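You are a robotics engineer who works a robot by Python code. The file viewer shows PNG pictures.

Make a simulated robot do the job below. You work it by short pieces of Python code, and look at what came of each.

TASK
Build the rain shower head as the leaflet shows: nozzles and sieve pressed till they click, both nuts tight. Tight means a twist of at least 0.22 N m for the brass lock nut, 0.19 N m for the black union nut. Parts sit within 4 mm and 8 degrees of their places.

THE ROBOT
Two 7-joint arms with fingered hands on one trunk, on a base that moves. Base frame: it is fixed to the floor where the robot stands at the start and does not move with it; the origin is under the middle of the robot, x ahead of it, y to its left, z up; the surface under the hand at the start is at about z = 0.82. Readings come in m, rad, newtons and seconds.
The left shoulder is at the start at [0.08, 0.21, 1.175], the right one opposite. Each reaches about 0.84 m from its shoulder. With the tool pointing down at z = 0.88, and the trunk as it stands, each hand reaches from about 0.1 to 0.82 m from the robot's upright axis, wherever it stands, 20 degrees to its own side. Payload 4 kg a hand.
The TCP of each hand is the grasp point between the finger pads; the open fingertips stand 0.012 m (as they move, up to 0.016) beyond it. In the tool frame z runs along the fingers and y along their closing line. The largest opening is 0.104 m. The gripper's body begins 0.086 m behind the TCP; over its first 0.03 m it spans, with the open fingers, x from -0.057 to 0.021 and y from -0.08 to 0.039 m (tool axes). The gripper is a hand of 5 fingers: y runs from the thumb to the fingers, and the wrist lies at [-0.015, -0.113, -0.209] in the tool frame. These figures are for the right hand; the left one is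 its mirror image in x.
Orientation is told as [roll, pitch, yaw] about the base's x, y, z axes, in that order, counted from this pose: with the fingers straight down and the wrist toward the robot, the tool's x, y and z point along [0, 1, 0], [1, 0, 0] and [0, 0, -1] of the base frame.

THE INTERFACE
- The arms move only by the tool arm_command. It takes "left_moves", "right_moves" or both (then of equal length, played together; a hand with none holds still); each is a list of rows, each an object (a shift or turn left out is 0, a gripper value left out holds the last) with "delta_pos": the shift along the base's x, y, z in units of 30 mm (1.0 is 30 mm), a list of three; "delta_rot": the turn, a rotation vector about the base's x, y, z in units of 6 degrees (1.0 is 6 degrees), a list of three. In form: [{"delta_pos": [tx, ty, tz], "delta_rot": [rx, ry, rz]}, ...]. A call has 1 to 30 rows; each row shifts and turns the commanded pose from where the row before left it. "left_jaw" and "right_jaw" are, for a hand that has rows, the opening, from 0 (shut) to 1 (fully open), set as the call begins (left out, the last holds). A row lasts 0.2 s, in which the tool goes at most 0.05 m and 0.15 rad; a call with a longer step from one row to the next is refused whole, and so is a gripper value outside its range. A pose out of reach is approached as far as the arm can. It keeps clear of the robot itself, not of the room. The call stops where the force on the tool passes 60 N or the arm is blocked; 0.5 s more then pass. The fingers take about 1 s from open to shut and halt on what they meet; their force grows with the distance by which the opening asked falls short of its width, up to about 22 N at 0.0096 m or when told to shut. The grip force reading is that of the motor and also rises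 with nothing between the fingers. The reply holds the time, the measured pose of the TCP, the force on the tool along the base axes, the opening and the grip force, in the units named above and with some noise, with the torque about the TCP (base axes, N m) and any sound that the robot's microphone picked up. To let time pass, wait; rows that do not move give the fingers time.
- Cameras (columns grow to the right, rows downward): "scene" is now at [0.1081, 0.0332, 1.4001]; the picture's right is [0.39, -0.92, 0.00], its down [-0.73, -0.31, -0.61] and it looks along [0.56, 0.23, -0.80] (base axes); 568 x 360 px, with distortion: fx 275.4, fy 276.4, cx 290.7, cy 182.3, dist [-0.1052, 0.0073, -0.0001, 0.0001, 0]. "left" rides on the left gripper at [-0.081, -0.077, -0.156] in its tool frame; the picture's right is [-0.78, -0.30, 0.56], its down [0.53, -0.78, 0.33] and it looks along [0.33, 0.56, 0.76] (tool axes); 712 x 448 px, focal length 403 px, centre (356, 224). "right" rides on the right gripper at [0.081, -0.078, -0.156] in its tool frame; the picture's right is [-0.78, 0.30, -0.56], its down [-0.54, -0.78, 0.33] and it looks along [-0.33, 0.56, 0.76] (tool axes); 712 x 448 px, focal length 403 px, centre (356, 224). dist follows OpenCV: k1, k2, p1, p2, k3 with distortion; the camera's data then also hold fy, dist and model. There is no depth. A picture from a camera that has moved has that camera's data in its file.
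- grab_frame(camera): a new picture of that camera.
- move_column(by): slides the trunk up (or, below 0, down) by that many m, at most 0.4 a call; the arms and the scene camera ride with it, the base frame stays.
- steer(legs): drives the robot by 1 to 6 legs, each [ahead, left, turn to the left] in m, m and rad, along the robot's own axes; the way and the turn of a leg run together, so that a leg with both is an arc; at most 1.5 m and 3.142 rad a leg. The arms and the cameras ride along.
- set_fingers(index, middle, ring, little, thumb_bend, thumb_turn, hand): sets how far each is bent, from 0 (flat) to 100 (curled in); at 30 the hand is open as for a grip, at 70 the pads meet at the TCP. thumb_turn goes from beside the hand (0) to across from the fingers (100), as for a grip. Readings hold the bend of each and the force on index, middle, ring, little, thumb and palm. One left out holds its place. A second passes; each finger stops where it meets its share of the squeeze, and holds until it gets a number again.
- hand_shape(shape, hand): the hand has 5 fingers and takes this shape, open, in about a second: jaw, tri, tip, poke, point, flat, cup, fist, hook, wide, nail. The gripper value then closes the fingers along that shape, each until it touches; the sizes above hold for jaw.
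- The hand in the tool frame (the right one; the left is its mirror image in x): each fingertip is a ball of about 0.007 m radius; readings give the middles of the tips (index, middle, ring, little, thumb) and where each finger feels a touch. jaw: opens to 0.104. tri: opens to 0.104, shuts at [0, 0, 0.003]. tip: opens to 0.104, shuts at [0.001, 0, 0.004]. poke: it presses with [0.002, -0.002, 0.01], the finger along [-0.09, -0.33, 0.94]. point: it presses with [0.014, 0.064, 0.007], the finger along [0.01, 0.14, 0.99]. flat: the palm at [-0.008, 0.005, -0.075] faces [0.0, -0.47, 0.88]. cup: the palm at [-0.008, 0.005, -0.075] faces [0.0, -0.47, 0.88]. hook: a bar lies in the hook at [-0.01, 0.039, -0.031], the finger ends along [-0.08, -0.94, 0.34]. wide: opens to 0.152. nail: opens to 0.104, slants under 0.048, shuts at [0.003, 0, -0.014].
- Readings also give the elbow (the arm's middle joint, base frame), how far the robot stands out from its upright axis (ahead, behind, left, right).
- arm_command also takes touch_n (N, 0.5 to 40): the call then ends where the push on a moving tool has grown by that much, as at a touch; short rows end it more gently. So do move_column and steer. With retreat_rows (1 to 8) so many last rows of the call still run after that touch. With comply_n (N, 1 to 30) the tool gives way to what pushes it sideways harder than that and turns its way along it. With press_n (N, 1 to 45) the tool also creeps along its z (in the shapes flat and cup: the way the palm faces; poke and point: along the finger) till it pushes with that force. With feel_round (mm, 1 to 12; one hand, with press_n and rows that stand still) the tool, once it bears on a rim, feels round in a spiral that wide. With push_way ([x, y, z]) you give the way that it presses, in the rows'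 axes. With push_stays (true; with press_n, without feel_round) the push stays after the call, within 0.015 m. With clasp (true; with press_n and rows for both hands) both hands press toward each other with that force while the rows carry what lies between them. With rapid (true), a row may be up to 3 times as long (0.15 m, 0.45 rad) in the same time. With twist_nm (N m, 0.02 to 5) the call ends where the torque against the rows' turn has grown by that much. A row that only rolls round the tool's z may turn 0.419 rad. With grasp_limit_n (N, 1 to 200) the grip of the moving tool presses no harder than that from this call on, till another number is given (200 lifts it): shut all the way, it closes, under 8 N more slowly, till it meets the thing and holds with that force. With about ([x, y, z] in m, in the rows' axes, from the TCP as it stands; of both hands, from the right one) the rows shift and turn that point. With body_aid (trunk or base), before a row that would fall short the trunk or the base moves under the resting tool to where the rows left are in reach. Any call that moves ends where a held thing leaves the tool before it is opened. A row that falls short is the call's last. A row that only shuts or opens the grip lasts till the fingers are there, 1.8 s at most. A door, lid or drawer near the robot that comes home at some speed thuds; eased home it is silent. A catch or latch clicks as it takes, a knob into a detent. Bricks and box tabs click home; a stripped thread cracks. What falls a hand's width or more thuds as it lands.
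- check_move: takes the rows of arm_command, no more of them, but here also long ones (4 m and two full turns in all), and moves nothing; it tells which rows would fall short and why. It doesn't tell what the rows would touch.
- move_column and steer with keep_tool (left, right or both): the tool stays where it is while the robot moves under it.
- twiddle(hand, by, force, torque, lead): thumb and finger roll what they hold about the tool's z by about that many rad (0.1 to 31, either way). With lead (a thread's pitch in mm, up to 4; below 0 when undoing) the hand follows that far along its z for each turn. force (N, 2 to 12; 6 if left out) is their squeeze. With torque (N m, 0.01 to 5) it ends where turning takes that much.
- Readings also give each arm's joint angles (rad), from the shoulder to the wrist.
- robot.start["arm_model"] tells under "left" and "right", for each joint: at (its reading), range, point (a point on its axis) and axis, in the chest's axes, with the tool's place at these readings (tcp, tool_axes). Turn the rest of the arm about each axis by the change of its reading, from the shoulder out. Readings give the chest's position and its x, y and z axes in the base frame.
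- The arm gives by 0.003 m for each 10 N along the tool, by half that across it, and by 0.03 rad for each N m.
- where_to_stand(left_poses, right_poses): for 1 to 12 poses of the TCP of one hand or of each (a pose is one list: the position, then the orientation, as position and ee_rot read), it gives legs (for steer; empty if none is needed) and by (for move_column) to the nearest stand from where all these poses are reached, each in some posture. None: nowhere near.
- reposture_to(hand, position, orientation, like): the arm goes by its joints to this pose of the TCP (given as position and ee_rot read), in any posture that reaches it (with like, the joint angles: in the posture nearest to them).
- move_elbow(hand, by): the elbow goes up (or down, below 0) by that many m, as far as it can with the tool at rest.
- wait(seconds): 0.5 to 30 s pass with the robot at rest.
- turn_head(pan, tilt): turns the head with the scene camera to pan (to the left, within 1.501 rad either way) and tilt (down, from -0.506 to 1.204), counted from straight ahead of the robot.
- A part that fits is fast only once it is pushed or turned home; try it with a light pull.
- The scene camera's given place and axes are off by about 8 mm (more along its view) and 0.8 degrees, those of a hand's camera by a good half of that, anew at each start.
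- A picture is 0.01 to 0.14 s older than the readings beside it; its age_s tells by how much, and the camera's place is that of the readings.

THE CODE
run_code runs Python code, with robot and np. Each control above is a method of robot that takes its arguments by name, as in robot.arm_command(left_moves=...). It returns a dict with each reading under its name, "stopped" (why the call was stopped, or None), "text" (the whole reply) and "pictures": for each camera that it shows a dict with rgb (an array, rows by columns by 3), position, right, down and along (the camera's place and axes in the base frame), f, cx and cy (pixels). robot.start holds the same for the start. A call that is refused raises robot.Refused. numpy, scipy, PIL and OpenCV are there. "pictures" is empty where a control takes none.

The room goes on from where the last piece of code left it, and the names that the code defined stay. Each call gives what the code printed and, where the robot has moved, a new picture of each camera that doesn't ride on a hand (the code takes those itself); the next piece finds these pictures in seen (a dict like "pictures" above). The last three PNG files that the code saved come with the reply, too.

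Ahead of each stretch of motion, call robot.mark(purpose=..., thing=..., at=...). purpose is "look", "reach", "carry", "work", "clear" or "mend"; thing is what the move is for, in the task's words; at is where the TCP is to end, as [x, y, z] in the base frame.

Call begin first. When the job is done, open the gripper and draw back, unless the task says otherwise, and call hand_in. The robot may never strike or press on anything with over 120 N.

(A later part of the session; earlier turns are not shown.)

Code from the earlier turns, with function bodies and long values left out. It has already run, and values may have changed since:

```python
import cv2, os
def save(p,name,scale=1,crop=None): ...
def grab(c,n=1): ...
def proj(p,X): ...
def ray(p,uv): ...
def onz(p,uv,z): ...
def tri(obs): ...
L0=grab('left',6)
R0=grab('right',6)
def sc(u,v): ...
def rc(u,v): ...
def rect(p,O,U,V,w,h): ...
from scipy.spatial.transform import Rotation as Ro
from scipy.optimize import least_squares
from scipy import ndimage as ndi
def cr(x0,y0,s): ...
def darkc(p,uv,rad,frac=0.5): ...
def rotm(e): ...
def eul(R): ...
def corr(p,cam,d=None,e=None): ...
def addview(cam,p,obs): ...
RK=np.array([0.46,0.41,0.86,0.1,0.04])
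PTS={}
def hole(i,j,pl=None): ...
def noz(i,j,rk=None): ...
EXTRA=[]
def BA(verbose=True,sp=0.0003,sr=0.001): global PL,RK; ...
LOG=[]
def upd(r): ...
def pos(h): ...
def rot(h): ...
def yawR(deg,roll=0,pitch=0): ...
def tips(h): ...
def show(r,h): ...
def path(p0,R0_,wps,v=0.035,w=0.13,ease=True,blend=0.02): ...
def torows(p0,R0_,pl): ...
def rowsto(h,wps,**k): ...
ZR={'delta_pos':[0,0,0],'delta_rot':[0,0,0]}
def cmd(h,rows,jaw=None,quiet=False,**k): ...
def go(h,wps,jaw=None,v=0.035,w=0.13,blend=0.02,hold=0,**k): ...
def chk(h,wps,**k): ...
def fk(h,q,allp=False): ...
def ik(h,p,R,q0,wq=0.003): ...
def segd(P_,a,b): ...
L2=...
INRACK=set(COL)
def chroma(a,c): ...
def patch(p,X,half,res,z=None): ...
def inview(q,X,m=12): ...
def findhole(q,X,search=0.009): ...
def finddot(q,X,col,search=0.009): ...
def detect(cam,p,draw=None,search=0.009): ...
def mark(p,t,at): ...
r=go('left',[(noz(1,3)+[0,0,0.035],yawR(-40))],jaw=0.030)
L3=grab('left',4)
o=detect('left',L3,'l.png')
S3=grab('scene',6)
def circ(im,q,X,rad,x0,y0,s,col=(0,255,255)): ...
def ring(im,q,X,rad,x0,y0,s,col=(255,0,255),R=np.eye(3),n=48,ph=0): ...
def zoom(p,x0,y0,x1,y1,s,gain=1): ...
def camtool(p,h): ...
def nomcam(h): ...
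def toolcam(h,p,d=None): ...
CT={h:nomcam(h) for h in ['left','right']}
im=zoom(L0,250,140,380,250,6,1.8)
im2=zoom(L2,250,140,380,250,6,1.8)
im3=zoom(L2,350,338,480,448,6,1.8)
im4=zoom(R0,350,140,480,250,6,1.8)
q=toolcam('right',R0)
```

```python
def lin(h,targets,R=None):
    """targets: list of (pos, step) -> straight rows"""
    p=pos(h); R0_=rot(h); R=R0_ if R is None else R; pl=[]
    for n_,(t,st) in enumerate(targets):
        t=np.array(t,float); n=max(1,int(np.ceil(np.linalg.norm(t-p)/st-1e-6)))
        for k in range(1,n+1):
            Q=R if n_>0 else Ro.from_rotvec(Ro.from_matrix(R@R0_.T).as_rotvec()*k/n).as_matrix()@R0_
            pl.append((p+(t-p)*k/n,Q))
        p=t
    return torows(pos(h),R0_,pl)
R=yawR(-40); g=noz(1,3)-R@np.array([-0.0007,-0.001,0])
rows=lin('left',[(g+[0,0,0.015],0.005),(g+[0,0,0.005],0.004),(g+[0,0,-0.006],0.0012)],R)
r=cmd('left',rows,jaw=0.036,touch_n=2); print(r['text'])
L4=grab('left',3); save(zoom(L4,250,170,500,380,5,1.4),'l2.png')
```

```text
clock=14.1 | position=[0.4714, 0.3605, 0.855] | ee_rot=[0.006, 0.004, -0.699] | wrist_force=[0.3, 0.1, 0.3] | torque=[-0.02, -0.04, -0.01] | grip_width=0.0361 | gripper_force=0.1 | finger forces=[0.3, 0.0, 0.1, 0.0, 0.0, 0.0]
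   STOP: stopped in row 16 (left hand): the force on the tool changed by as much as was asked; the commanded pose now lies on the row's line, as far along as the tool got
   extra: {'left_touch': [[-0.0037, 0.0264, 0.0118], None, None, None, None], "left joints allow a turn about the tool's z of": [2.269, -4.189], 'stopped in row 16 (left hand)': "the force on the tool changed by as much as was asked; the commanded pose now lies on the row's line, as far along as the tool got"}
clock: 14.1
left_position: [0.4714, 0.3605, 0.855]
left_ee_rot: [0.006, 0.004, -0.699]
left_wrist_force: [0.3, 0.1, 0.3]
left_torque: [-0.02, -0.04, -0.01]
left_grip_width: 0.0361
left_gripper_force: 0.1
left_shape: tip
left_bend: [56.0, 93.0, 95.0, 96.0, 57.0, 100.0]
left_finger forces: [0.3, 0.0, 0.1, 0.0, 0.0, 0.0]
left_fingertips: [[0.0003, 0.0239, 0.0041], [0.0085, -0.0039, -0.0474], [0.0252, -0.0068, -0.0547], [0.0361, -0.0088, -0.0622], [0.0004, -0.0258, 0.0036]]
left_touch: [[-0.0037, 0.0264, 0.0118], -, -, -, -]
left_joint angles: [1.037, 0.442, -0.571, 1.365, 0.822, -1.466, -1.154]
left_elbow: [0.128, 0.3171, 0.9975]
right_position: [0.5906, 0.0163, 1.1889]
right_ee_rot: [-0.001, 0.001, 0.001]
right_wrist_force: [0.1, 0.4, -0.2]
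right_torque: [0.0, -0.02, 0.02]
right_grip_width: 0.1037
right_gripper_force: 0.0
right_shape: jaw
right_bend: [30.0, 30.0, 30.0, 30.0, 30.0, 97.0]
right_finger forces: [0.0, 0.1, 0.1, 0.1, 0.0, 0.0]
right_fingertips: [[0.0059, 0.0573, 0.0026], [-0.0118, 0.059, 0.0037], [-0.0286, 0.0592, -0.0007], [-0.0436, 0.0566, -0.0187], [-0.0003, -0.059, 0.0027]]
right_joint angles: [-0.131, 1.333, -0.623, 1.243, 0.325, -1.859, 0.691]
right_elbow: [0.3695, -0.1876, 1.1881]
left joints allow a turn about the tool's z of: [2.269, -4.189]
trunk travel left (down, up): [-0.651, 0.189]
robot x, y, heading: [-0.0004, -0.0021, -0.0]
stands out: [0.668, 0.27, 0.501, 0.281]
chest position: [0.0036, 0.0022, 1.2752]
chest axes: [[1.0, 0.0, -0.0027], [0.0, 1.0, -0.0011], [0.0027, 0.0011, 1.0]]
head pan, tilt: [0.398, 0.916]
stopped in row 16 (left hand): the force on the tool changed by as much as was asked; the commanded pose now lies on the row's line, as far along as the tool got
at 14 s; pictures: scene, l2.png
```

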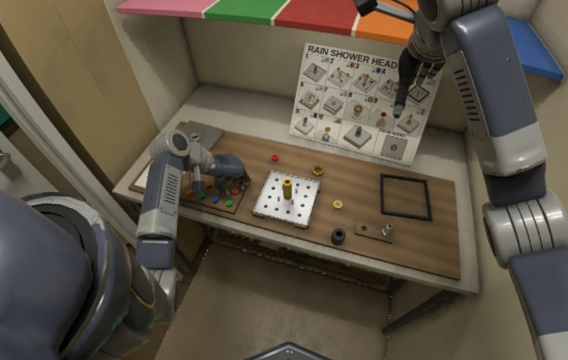

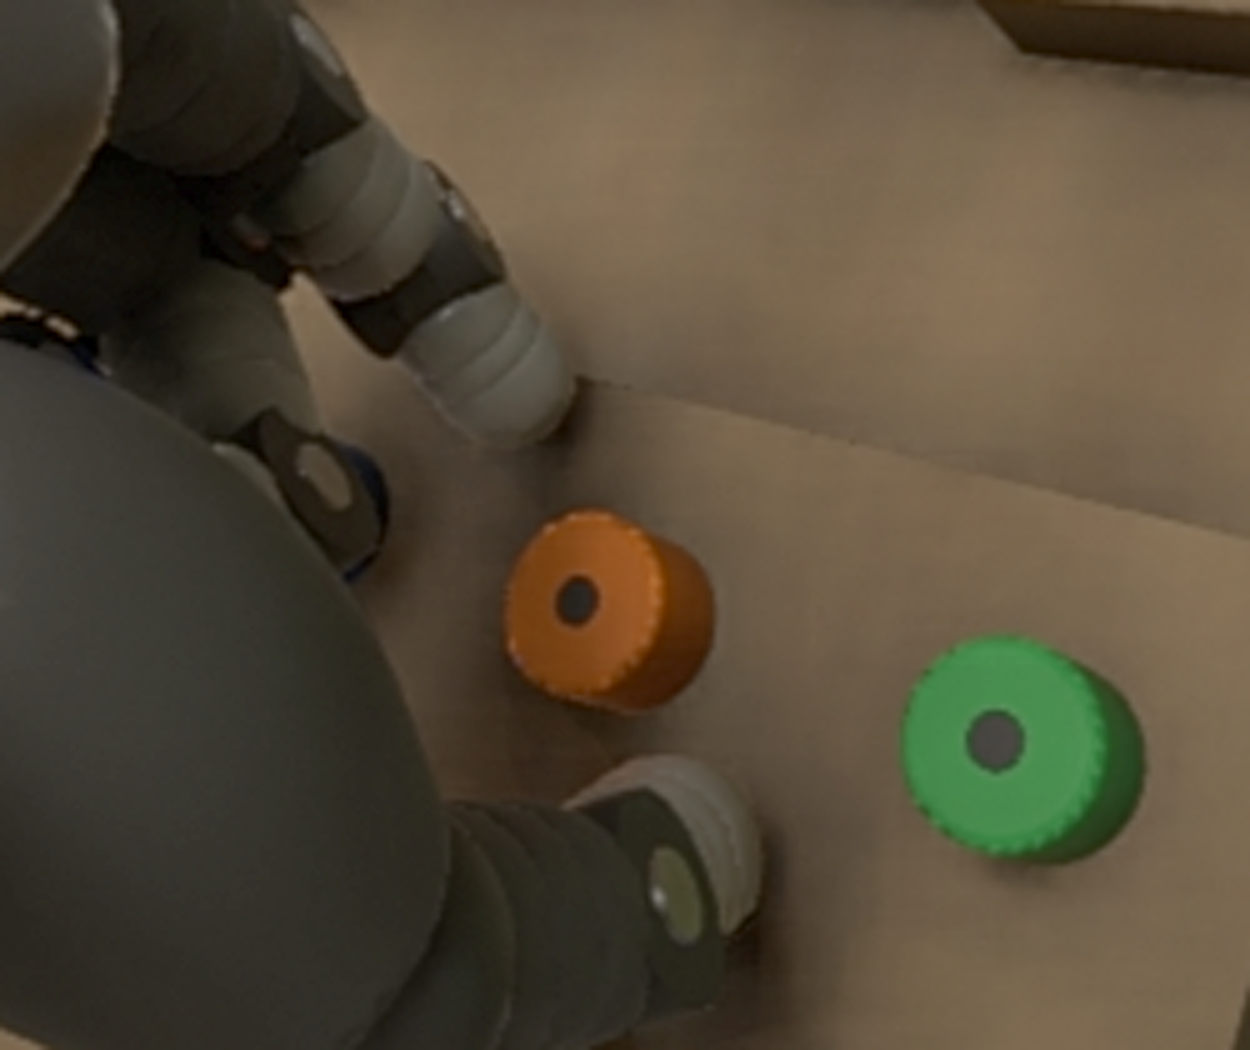

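```python
EXTRA.append(lambda cal,pl,rk,pts:(rk[2]-0.8541)/0.0004)
EXTRA.append(lambda cal,pl,rk,pts:[(pl[4]-0.032)/0.00003,(rk[4]-0.042)/0.00003])
addview('left',L4,detect('left',L4)); BA()
def totool(h,X): return (np.array(X)-pos(h))@rot(h)
q=corr(L4,'left'); f=finddot(q,noz(1,3),'o'); print(f, totool('left',f[1]))
im=zoom(L4,250,170,500,380,5,1.4)
for X in tips('left'): circ(im,q,X,0.007,250,170,5)
ring(im,q,noz(1,3),0.0085,250,170,5); ring(im,q,noz(1,3)-[0,0,.010],0.0085,250,170,5)
save(im,'l2.png')
```

```text
cost 22.479844132941903
scene [-0.0031  0.002   0.015  -0.001   0.0005 -0.0019]
left [-0.0046  0.0046  0.0033 -0.0088  0.0095 -0.0043]
right [-0.0023  0.0028 -0.0039 -0.0031 -0.0036 -0.0008]
PL [0.5156 0.2174 0.8463 0.1066 0.032 ] [0.0008 0.0008 0.0006 0.0042 0.    ]
RK [0.4635 0.4231 0.8542 0.1066 0.042 ] [0.0012 0.0007 0.0004 0.0043 0.    ]
c00 [0.4328 0.2838 0.848 ] [0.0805 0.0123 0.1827]
c03 [0.4504 0.1342 0.8467] [0.0837 0.0585 0.172 ]
c30 [0.5852 0.3002 0.8458] [0.1292 0.0169 0.1517]
c33 [0.5978 0.151  0.8494] [0.001  0.001  0.0013]
g1 [ 0.7106 -0.0106  0.8376] [0.0031 0.0018 0.0047]
g2 [ 0.7383 -0.147   0.8427] [0.0039 0.0031 0.0049]
g4 [ 0.5697 -0.0399  0.842 ] [0.0016 0.0016 0.0032]
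nut [0.6447 0.1725 0.8435] [0.0012 0.0011 0.0015]
red [0.6392 0.3148 0.8466] [0.0055 0.0017 0.0055]
sieve [0.548  0.08   0.8441] [0.001  0.001  0.0014]
tube [0.5153 0.2174 0.9145] [0.0027 0.0009 0.0031]
left rms 0.07 [-0.     -0.0001 -0.0001 -0.0007  0.0004  0.    ] {}
scene rms 0.11 [-0.      0.     -0.      0.0002  0.0002  0.0001] {}
right rms 0.1 [-0.      0.     -0.      0.0001  0.0002  0.    ] {}
left rms 0.05 [-0.0001  0.0001 -0.0001  0.0005  0.0005  0.0006] {}
left rms 0.06 [ 0.     -0.0001  0.0003 -0.0004 -0.0005 -0.0002] {}
scene rms 0.07 [ 0.     -0.     -0.     -0.0002 -0.0002 -0.0001] {}
left rms 0.11 [ 0.0003  0.0001 -0.0007  0.0005  0.0001  0.0005] {}
left rms 0.11 [-0.0002 -0.0001  0.0005 -0.0003 -0.0004 -0.0008] {}
(array([364.6895, 289.8271]), array([0.47  , 0.3606, 0.8542]), np.float64(4.902934081200753)) [-0.0008 -0.0012  0.0008]
at 14 s; pictures: l2.png
```

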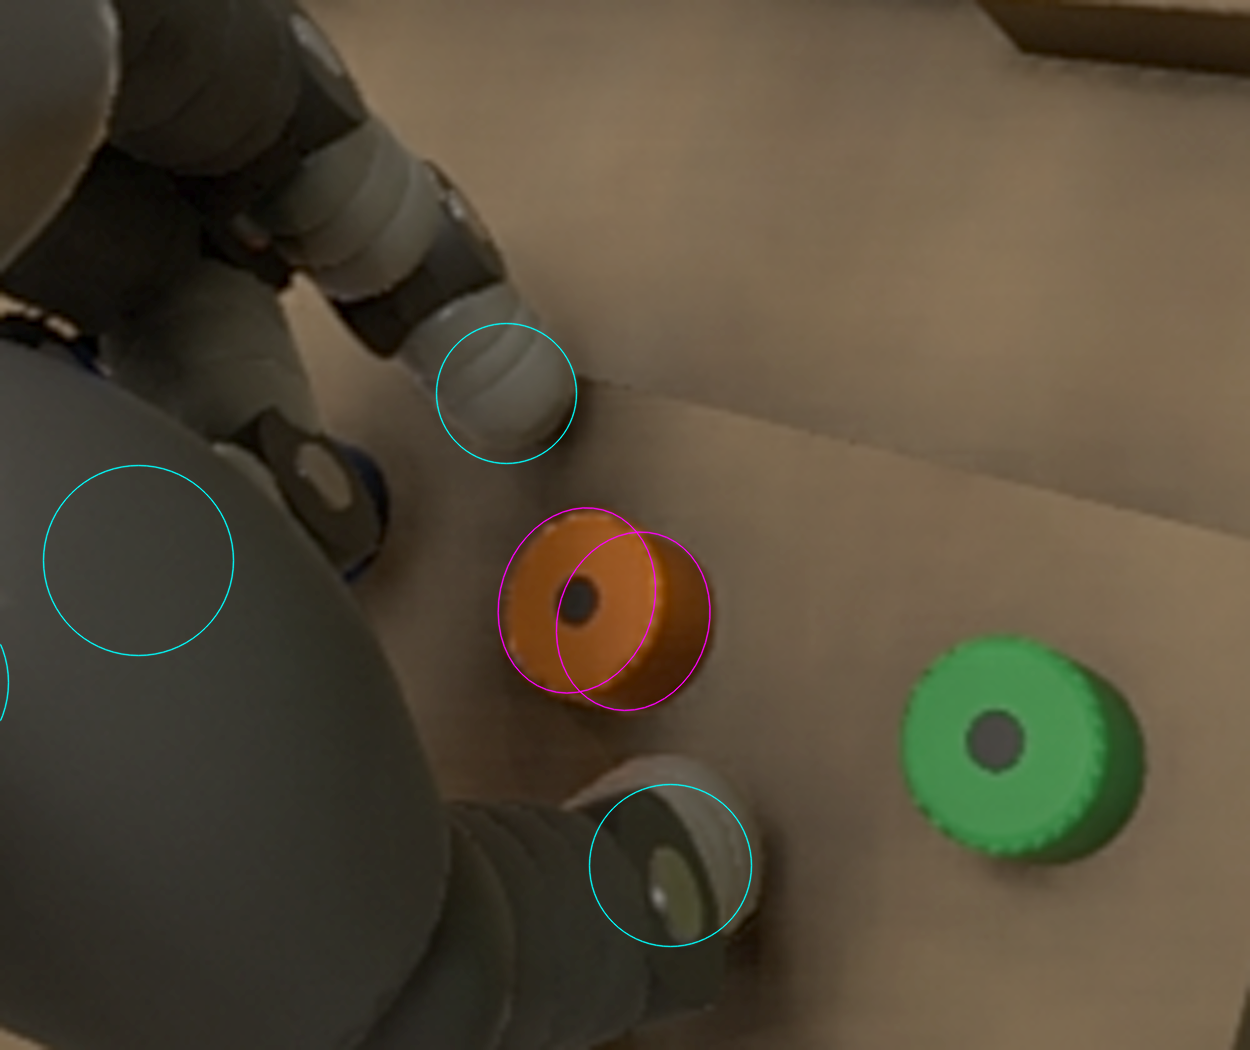

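```python
t=pos('left')+rot('left')@np.array([-0.0007,0,0])+[0,0,0.0005]
r=cmd('left',lin('left',[(t,0.01)])+[ZR]*3,jaw=0,grasp_limit_n=14); print(r['left_fingertips'],r.get('left_touch'))
L5=grab('left',3); im=zoom(L5,250,170,500,380,5,1.4); q=corr(L5,'left')
for X in tips('left'): circ(im,q,X,0.007,250,170,5)
ring(im,q,noz(1,3),0.0085,250,170,5); ring(im,q,noz(1,3)-[0,0,.010],0.0085,250,170,5)
save(im,'l2.png')
```

```text
clock=16.6 | position=[0.4711, 0.36, 0.8553] | ee_rot=[0.006, 0.004, -0.699] | wrist_force=[-0.8, 0.0, -1.0] | torque=[0.01, -0.04, 0.0] | grip_width=0.0144 | gripper_force=5.8 | finger forces=[5.0, 0.0, 0.1, 0.0, 5.0, 0.1]
   extra: {'left_mean force': [0.07, -0.23, -0.05], 'left_touch': [[0.0002, 0.007, 0.0038], None, None, None, [0.0011, -0.0093, 0.0023]], 'right_mean force': [-0.26, 0.08, 0.17], "left joints allow a turn about the tool's z of": [2.269, -4.189]}
[[-0.0009, 0.011, 0.0041], [0.0083, -0.0029, -0.0561], [0.0248, -0.0055, -0.0642], [0.0357, -0.006, -0.0695], [0.0004, -0.0148, 0.0025]] [[0.0002, 0.007, 0.0038], None, None, None, [0.0011, -0.0093, 0.0023]]
at 17 s; pictures: scene, l2.png
```

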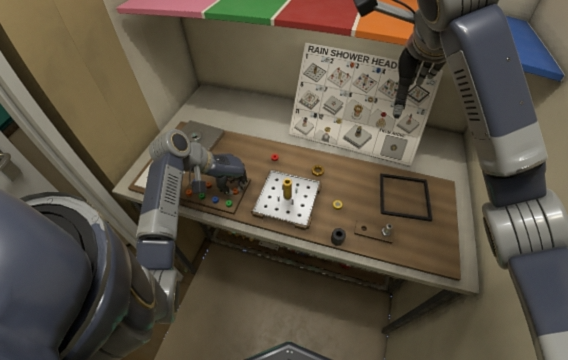

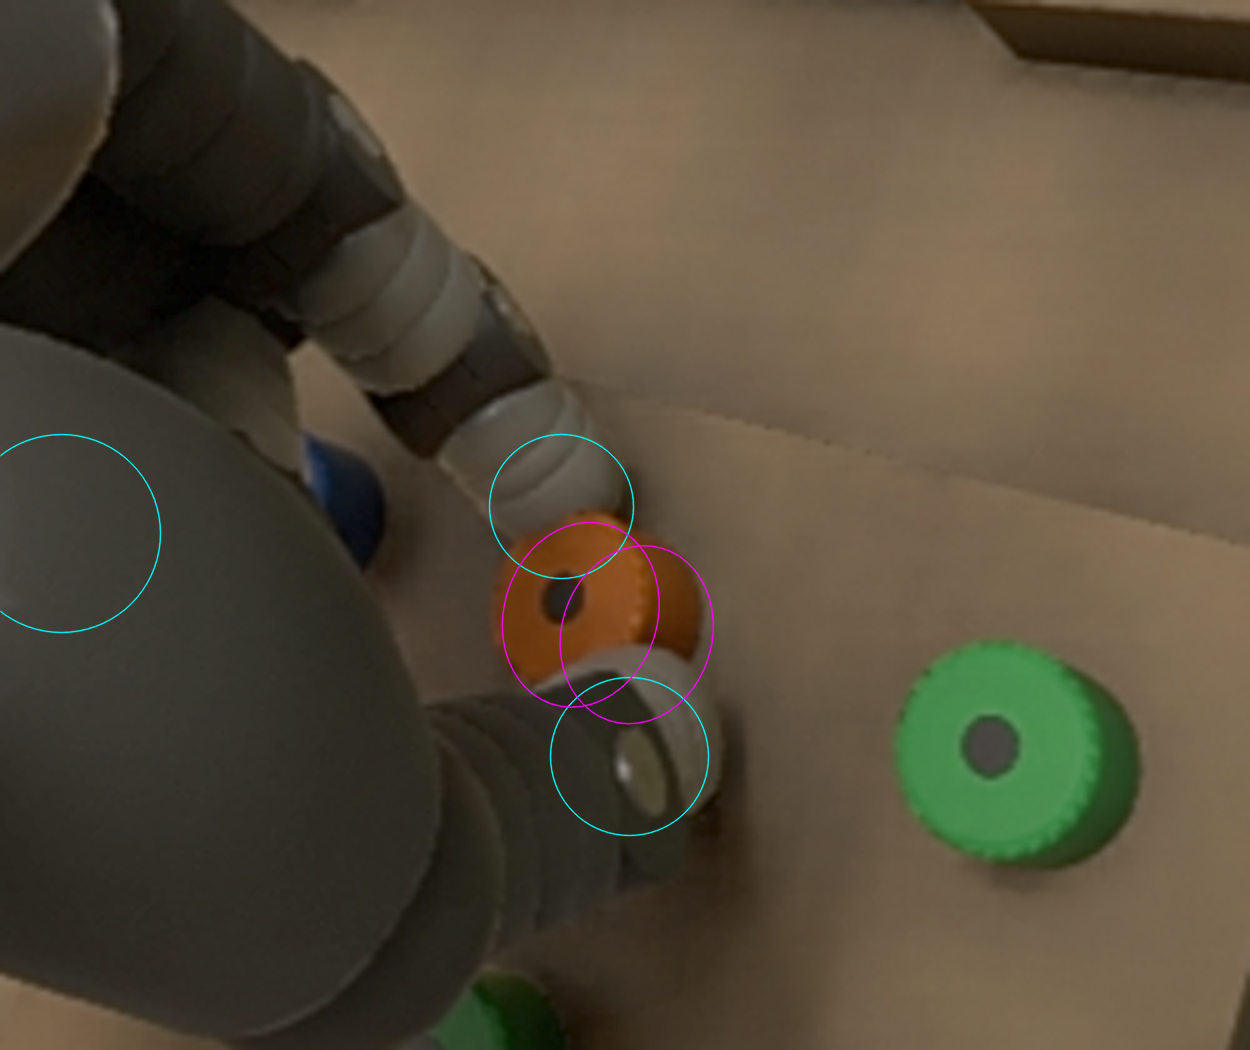

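```python
mark('carry','orange nozzle',hole(3,0)+[0,0,0.011])
p=pos('left')
r=cmd('left',lin('left',[(p+[0,0,0.016],0.005),(p+[0,0,0.034],0.009)])); print(r['left_fingertips'],r.get('left_touch'))
L6=grab('left',3); im=zoom(L6,250,170,500,380,5,1.4); q=corr(L6,'left')
for X in tips('left'): circ(im,q,X,0.007,250,170,5)
save(im,'l2.png')
S4=grab('scene',6); save(S4,'s.png',10,(190,140,290,220))
```

```text
clock=18.3 | position=[0.4699, 0.3592, 0.8881] | ee_rot=[0.007, 0.004, -0.699] | wrist_force=[-0.3, 0.1, -0.6] | torque=[-0.06, -0.03, 0.04] | grip_width=0.0139 | gripper_force=6.0 | finger forces=[5.0, 0.1, 0.1, 0.0, 4.8, 0.0]
   extra: {'left_touch': [[-0.0001, 0.0082, 0.0035], None, None, None, [0.0006, -0.009, 0.0036]], "left joints allow a turn about the tool's z of": [2.269, -2.618]}
[[-0.0009, 0.011, 0.0041], [0.0087, -0.0028, -0.0583], [0.0247, -0.0044, -0.0661], [0.0366, -0.005, -0.0703], [0.0004, -0.0148, 0.0025]] [[-0.0001, 0.0082, 0.0035], None, None, None, [0.0006, -0.009, 0.0036]]
at 18 s; pictures: scene, l2.png, s.png
```

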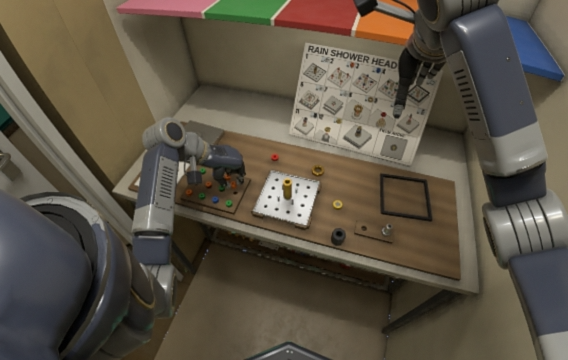

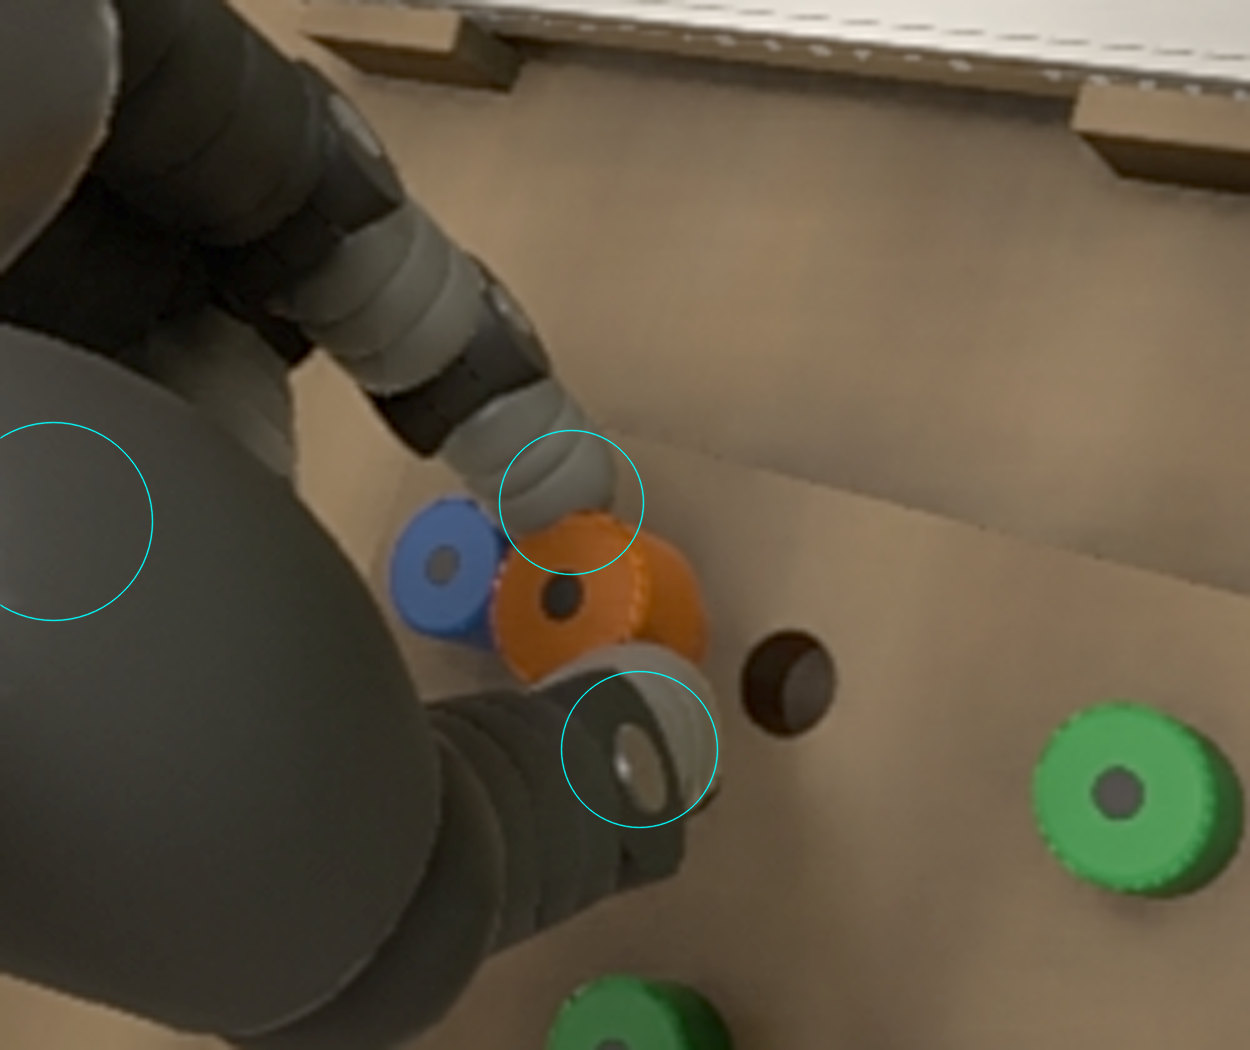

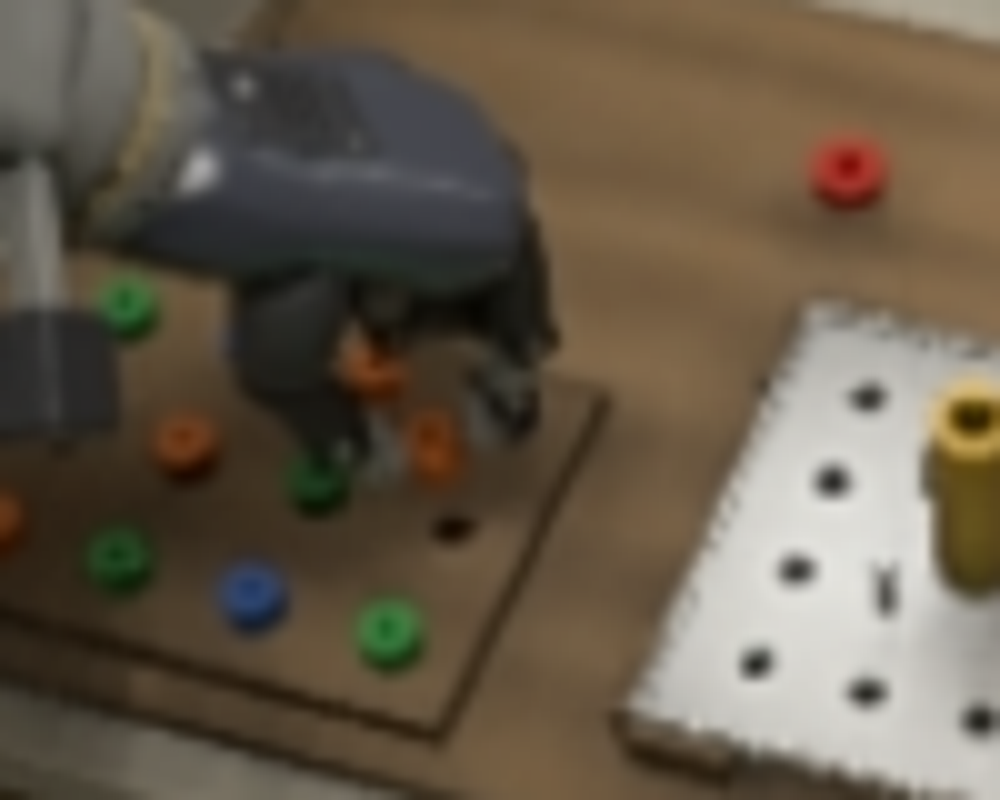

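```python
def locate(cam,p,o=None,search=0.006):
    o=detect(cam,p,search=search) if o is None else o
    ks=list(o)
    if not ks: return corr(p,cam),0,None
    X=np.array([PTS[k] if isinstance(k,str) else (hole(*k[1:]) if k[0]=='H' else noz(*k[1:])) for k in ks]); U=np.array([o[k] for k in ks])
    w=np.array([0.15 if k[0]=='H' else 0.4 for k in ks])[:,None]
    q0=corr(p,cam)
    def mk(e):
        q=dict(q0); Re=Ro.from_rotvec(e[3:]).as_matrix(); c=q0['position']+q0['along']*0.19
        q['position']=c+Re@(q0['position']-c)+e[:3]
        for k in ['right','down','along']: q[k]=Re@q0[k]
        return q
    s=least_squares(lambda e:np.concatenate([((proj(mk(e),X)-U)/w).ravel(),e/np.array([.0008,.0008,.0005,.002,.002,.002])]),np.zeros(6),x_scale=0.001,loss='soft_l1')
    return mk(s.x),len(ks),s.x
def camvec(q,X): return np.array([(X-q['position'])@q[k] for k in['right','down','along']])
def fromcam(q,v): return q['position']+v[0]*q['right']+v[1]*q['down']+v[2]*q['along']
def helddot(p,col,u0=(362,289)):
    a=p['rgb'].astype(float); ch=a[...,{'o':0,'b':2,'g':1,'r':0}[col]]
    cg=chroma(a,col); g=cg+0.0*ch
    yy,xx=np.mgrid[0:448,0:712]; win=np.hypot(xx-u0[0],yy-u0[1])<13
    gs=ndi.gaussian_filter(g,2.5)-ndi.gaussian_filter(g,6)
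    i=np.argmin(np.where(win&(ndi.gaussian_filter(g,6)>0.45*np.percentile(g[win],80)),gs,1e9)); u=np.array([i%712,i//712],float)
    for it in range(4):
        d=np.hypot(xx-u[0],yy-u[1]); mm=d<7; bg=np.median(g[(d>7.5)&(d<10)]); lo=np.percentile(g[d<2.5],50)
        w=np.clip((bg-g[mm])/(bg-lo)*2-0.5,0,1); u=np.array([(w*xx[mm]).sum(),(w*yy[mm]).sum()])/w.sum()
    return u
INRACK.discard((1,3))
q5,n,e=locate('left',L5); print(n,e)
u5=helddot(L5,'o'); u6=helddot(L6,'o'); print(u5,u6)
X5=onz(q5,u5,RK[2]); print('in rack',X5-noz(1,3)); dep=camvec(q5,X5)[2]; print(dep)
vh=np.array([(u6[0]-356)/403.3,(u6[1]-224)/403.3,1])*dep
th=fromcam(toolcam('left',L6),vh); print('tool',th)
R=yawR(-40); tgt=hole(3,0)+[0,0,0.010+0.014]-R@th
mid=np.array([tgt[0],tgt[1],0.888])
r=go('left',[(mid,R),(tgt,None)],v=0.03,blend=0.012)
L7=grab('left',3); o=detect('left',L7,'l.png'); q,n,e=locate('left',L7,o); print(n,e)
u=helddot(L7,'o'); X=fromcam(q,np.array([(u[0]-356)/403.3,(u[1]-224)/403.3,1])*dep); print(u,'nozzle-hole',X-hole(3,0))
im=zoom(L7,250,170,500,380,5,1.4); ring(im,q,X,0.0085,250,170,5); ring(im,q,X-[0,0,.010],0.0085,250,170,5); ring(im,q,X-[0,0,.018],0.005,250,170,5);ring(im,q,hole(3,0),0.0053,250,170,5,(0,255,0))
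save(im,'l2.png')
```

```text
10 [-0.0006  0.0004 -0.0003 -0.0006 -0.0009 -0.0007]
[361.9303 289.2655] [361.8008 288.8107]
in rack [ 0.0016 -0.0002  0.    ]
0.18598371718080245
tool [ 0.0013 -0.0007  0.    ]
clock=19.9 | position=[0.5589, 0.2693, 0.8699] | ee_rot=[-0.001, -0.002, -0.699] | wrist_force=[-0.3, -0.3, 0.6] | torque=[0.0, 0.02, -0.03] | grip_width=0.0138 | gripper_force=6.5 | finger forces=[4.9, 0.0, 0.0, 0.1, 4.8, 0.0]
   extra: {'left_touch': [[0.0004, 0.0076, 0.0044], None, None, None, [0.0009, -0.0085, 0.0031]], "left joints allow a turn about the tool's z of": [1.396, -3.316]}
9 [ 0.0001 -0.0011 -0.001  -0.0005 -0.0008 -0.    ]
[361.4805 288.6702] nozzle-hole [ 0.0014 -0.0003  0.0224]
at 20 s; pictures: scene, l.png, l2.png
```

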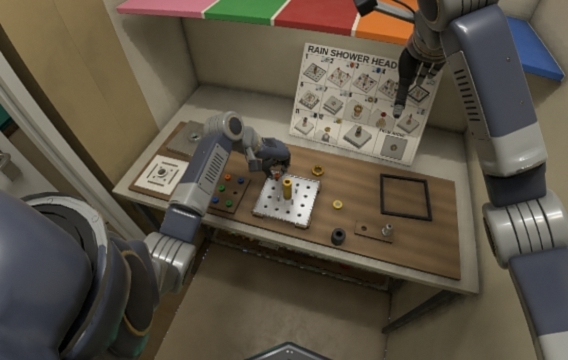

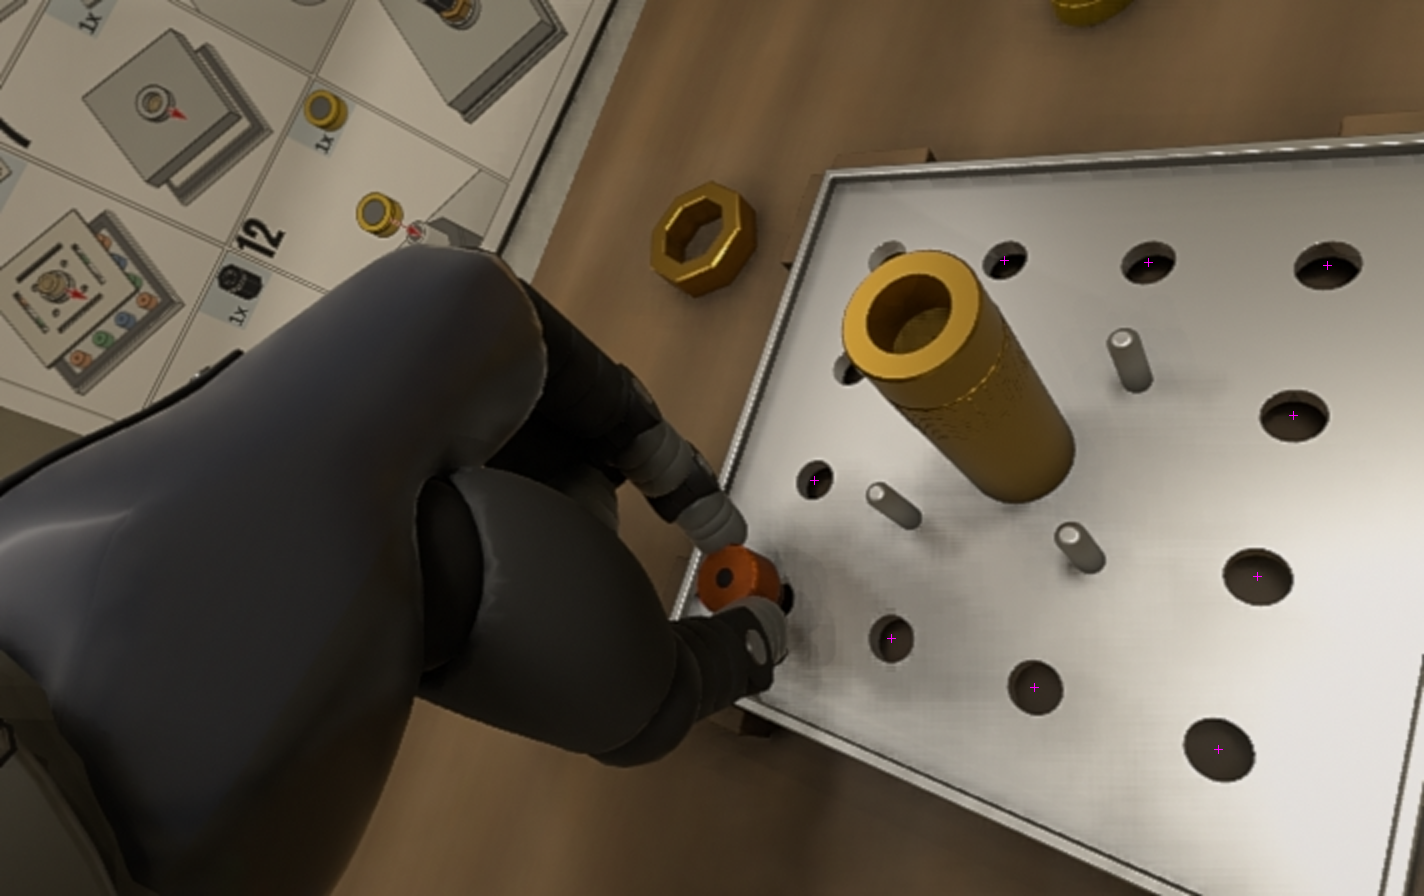

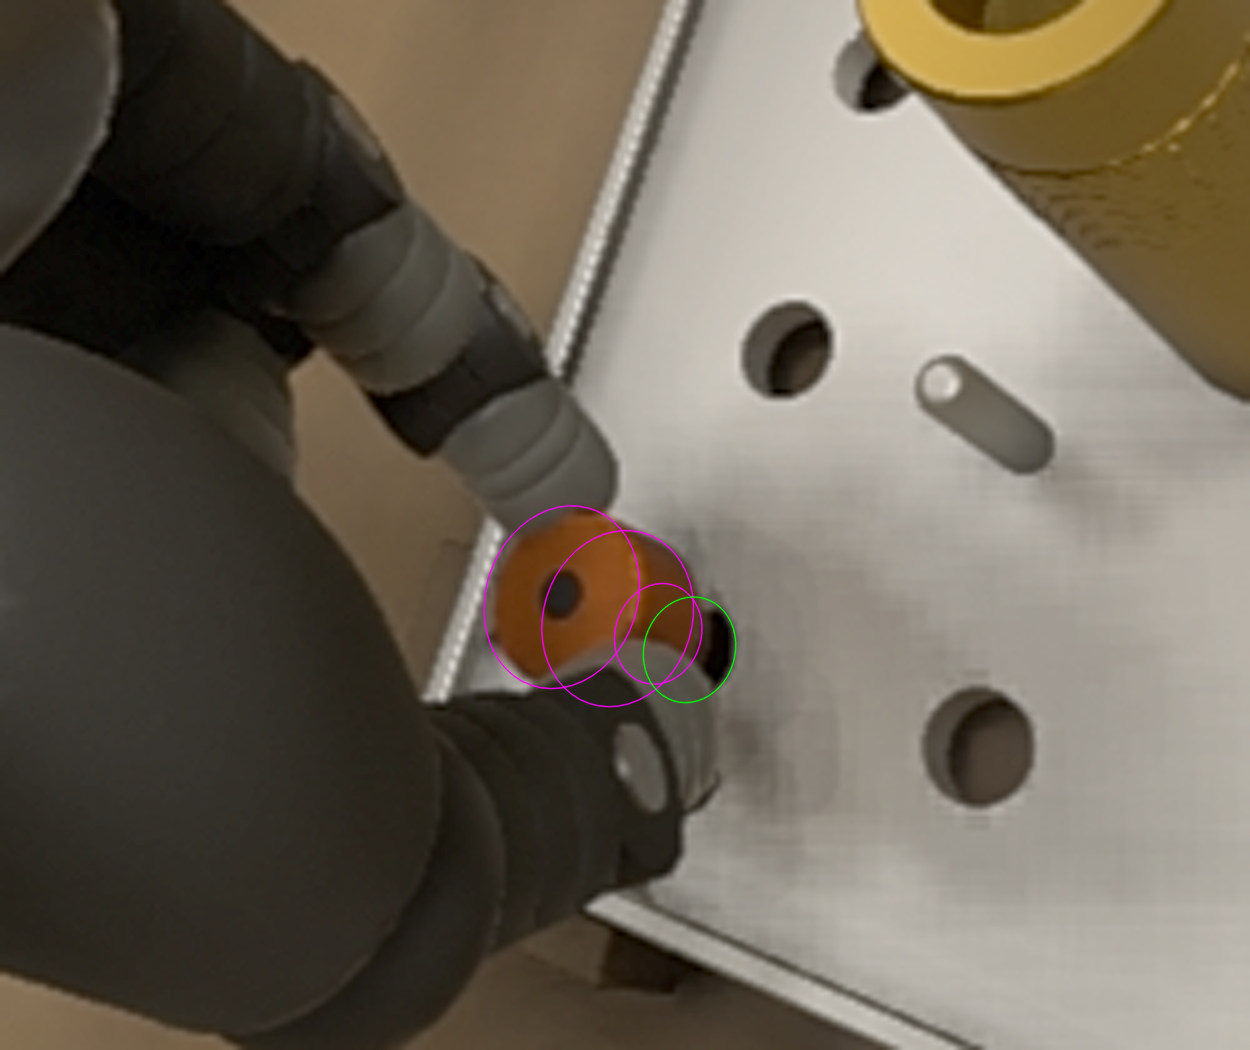

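```python
addview('left',L7,o)
mark('work','orange nozzle',hole(3,0)+[0,0,0.010])
p=pos('left')+[-0.0008,0.00035,0]
r=cmd('left',lin('left',[(p-[0,0,0.003],0.003),(p-[0,0,0.015],0.0015)]),touch_n=3); print(r['left_fingertips'],r.get('left_touch'))
def nozcheck(k,col,dep,name='l2.png'):
    p=grab('left',3); o=detect('left',p); q,n,e=locate('left',p,o)
    u=helddot(p,col); X=fromcam(q,np.array([(u[0]-356)/403.3,(u[1]-224)/403.3,1])*dep); print(n,'e',e,'u',u,'nozzle-hole',X-hole(*k))
    # height if on the axis
    d=ray(q,u); t=((hole(*k)-q['position'])[:2]@d[:2])/(d[:2]@d[:2]); Y=q['position']+d*t; print('on axis',Y-hole(*k))
    im=zoom(p,250,170,500,380,5,1.4); H=hole(*k)
    ring(im,q,H,0.0085,250,170,5); ring(im,q,H+[0,0,.010],0.0085,250,170,5)
    save(im,name); return p,o
L8,o=nozcheck((3,0),'o',dep)
```

```text
clock=22.0 | position=[0.5583, 0.2708, 0.8639] | ee_rot=[0.001, -0.004, -0.699] | wrist_force=[1.0, -1.2, -0.2] | torque=[-0.03, -0.02, -0.02] | grip_width=0.0122 | gripper_force=12.3 | finger forces=[11.7, 0.0, 0.1, 0.0, 10.5, 0.0]
   STOP: stopped in row 8 (left hand): the force on the tool changed by as much as was asked; the commanded pose now lies on the row's line, as far along as the tool got
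   extra: {'left_touch': [[-0.0004, 0.0077, 0.0034], None, None, None, [-0.0008, -0.0086, 0.003]], "left joints allow a turn about the tool's z of": [1.396, -3.142], 'stopped in row 8 (left hand)': "the force on the tool changed by as much as was asked; the commanded pose now lies on the row's line, as far along as the tool got"}
[[-0.0007, 0.0112, 0.0035], [0.0087, -0.0028, -0.0583], [0.0247, -0.0044, -0.0661], [0.0366, -0.005, -0.0703], [-0.0009, -0.0142, 0.0018]] [[-0.0004, 0.0077, 0.0034], None, None, None, [-0.0008, -0.0086, 0.003]]
9 e [ 0.0001 -0.0004 -0.0001 -0.0012 -0.0002 -0.001 ] u [360.3814 287.9198] nozzle-hole [0.0016 0.0015 0.0169]
on axis [-0.0001  0.0014  0.0192]
at 22 s; pictures: scene, l2.png
```

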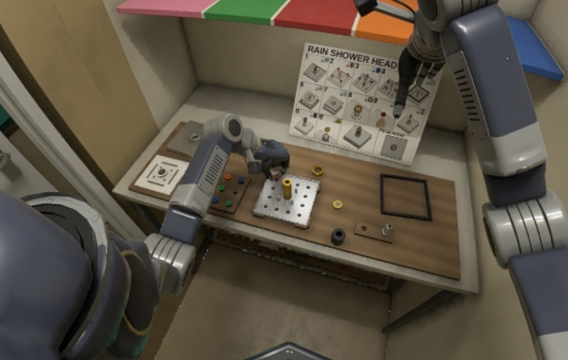

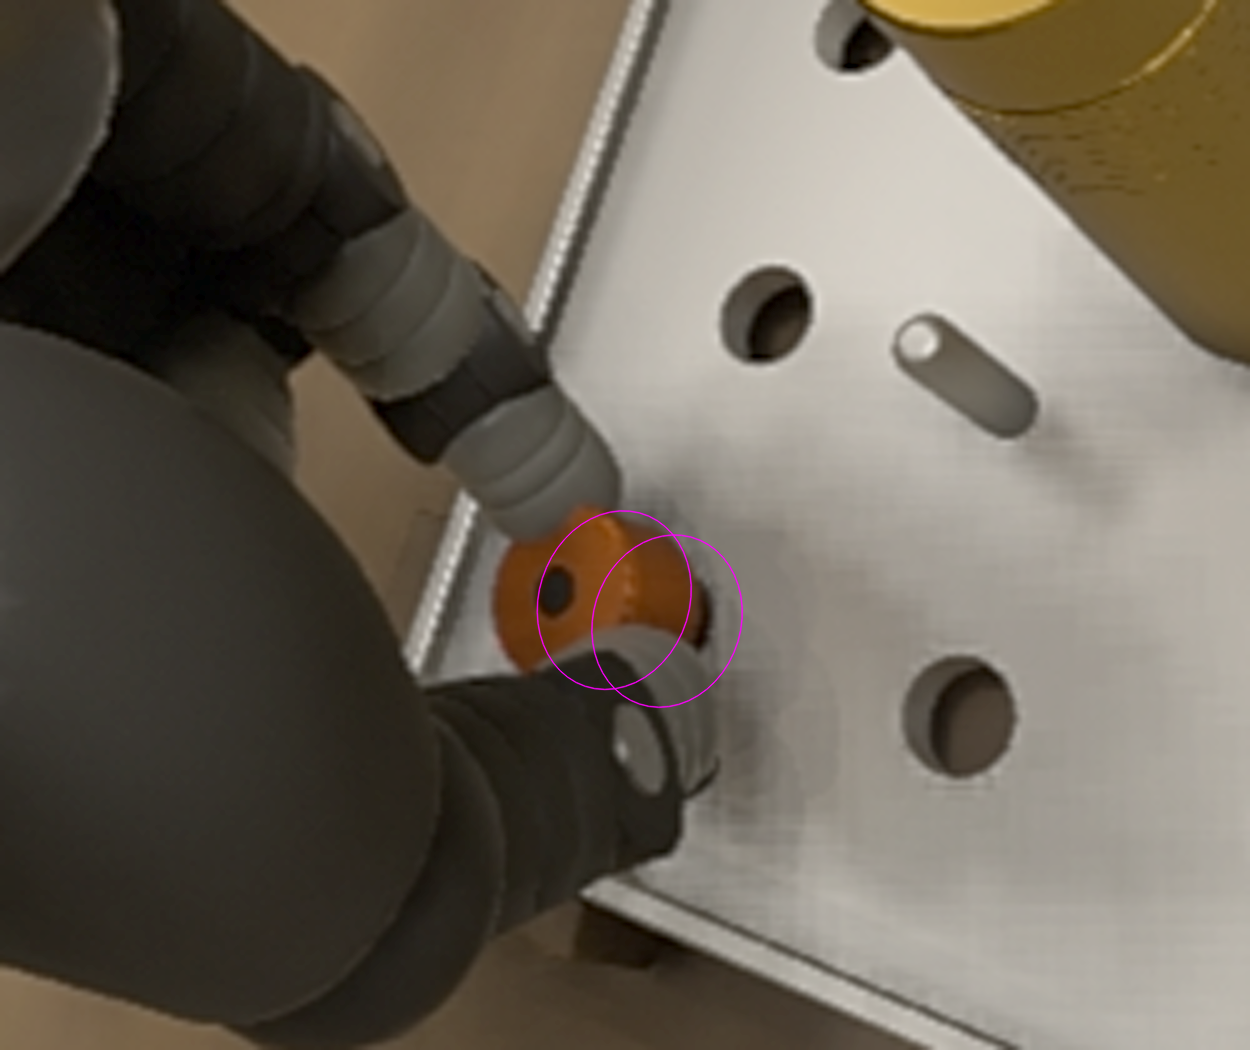

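```python
p=pos('left')+[-0.0009,-0.0015,0]
r=cmd('left',lin('left',[(p-[0,0,0.0005],0.001),(p-[0,0,0.009],0.0012)]),touch_n=8); print(r['left_fingertips'],r.get('left_touch'))
L8,o=nozcheck((3,0),'o',dep)
```

```text
clock=24.8 | position=[0.5572, 0.2672, 0.861] | ee_rot=[0.001, -0.002, -0.699] | wrist_force=[-1.1, 0.0, 2.6] | torque=[-0.02, -0.01, 0.01] | grip_width=0.0134 | gripper_force=13.6 | finger forces=[12.7, 0.0, 0.0, 0.1, 12.7, 0.0]
   STOP: stopped in row 10 (left hand): the force on the tool changed by as much as was asked; the commanded pose now lies on the row's line, as far along as the tool got
   extra: {'left_touch': [[-0.0002, 0.0074, 0.0033], None, None, None, [-0.0002, -0.0085, 0.0018]], "left joints allow a turn about the tool's z of": [1.222, -3.142], 'stopped in row 10 (left hand)': "the force on the tool changed by as much as was asked; the commanded pose now lies on the row's line, as far along as the tool got"}
[[-0.0007, 0.0112, 0.0035], [0.0087, -0.0028, -0.0583], [0.0247, -0.0044, -0.0661], [0.0366, -0.005, -0.0703], [-0.0012, -0.0126, 0.0014]] [[-0.0002, 0.0074, 0.0033], None, None, None, [-0.0002, -0.0085, 0.0018]]
9 e [-0.0015  0.0003  0.0004 -0.0002  0.     -0.0009] u [358.8202 287.131 ] nozzle-hole [ 0.0018 -0.0002  0.0141]
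on axis [ 0.     -0.0003  0.0166]
at 25 s; pictures: scene, l2.png
```

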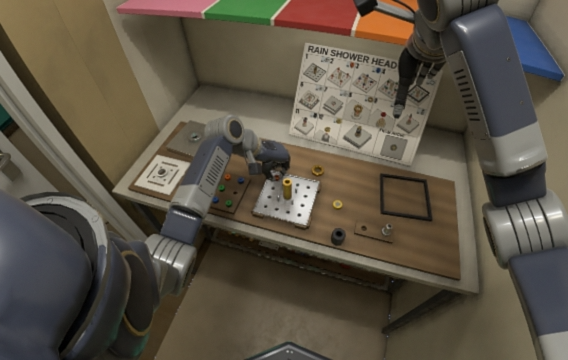

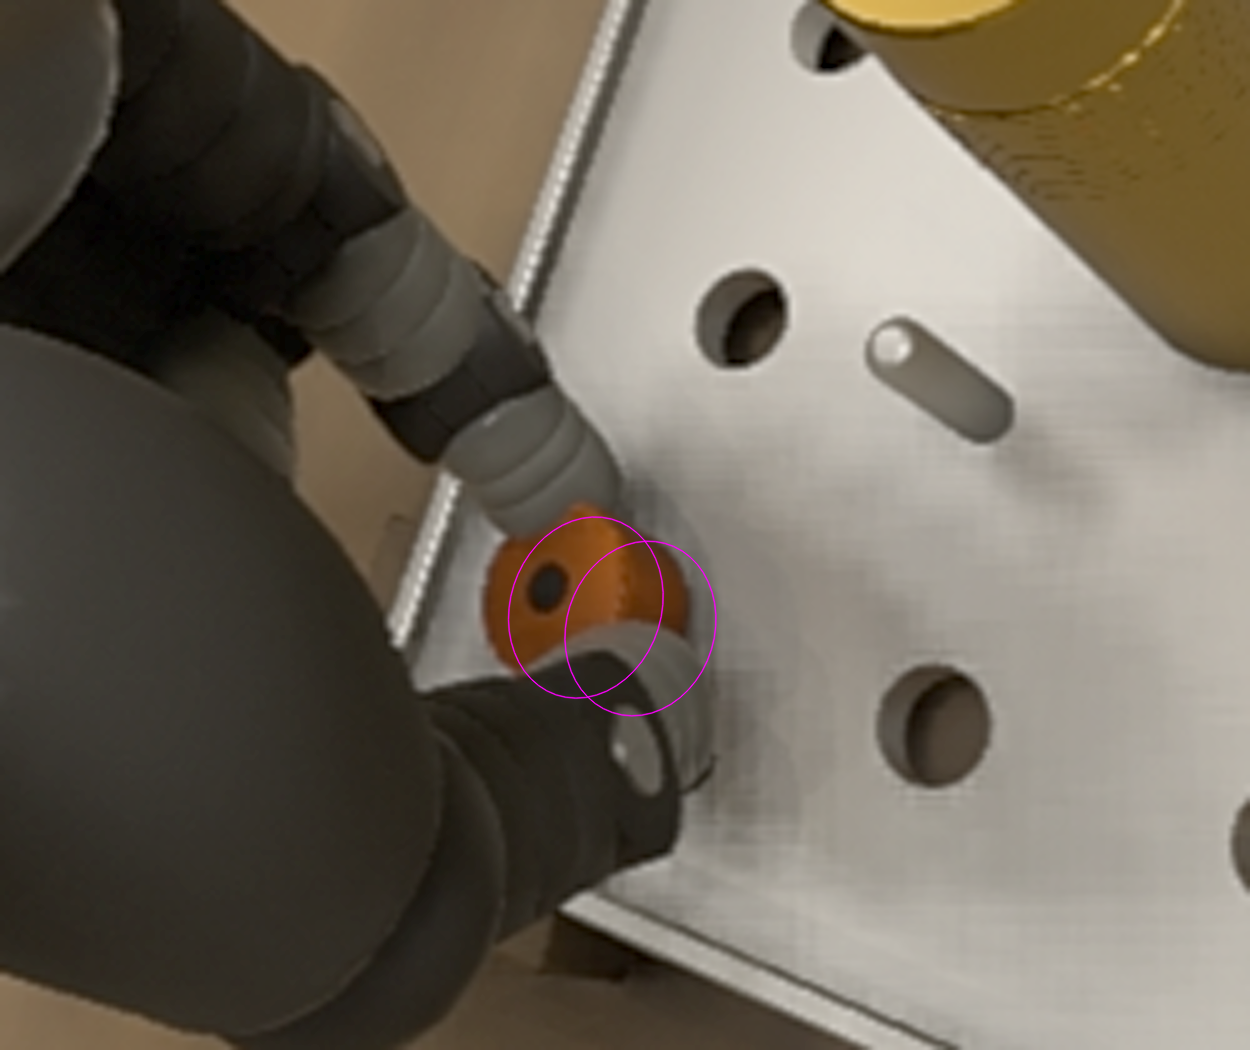

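```python
p=pos('left')
r=cmd('left',[ZR]*10,press_n=14,grasp_limit_n=200); print(r['left_fingertips'],r.get('left_touch'))
L8,o=nozcheck((3,0),'o',dep)
```

```text
clock=26.9 | position=[0.5576, 0.2695, 0.858] | ee_rot=[0.004, -0.009, -0.698] | wrist_force=[-2.9, -1.0, 13.5] | torque=[-0.01, 0.04, -0.04] | grip_width=0.0119 | gripper_force=22.1 | finger forces=[25.8, 0.1, 0.1, 0.0, 25.9, 0.1]
   extra: {'left_mean force': [-2.04, -0.39, 11.6], 'left_touch': [[-0.0006, 0.0078, 0.0048], None, None, None, [-0.0004, -0.0105, 0.0033]], 'right_mean force': [-0.02, 0.04, 0.19], "left joints allow a turn about the tool's z of": [1.222, -3.142], 'heard': 'snap'}
[[-0.001, 0.0098, 0.0026], [0.0087, -0.0028, -0.0583], [0.0247, -0.0044, -0.0661], [0.0366, -0.005, -0.0703], [0.0, -0.0141, 0.0015]] [[-0.0006, 0.0078, 0.0048], None, None, None, [-0.0004, -0.0105, 0.0033]]
9 e [-0.0001 -0.0001 -0.0011  0.0009 -0.0004 -0.0014] u [357.858  289.0351] nozzle-hole [0.0019 0.0003 0.011 ]
on axis [-0.      0.0002  0.0136]
at 27 s; pictures: scene, l2.png
```

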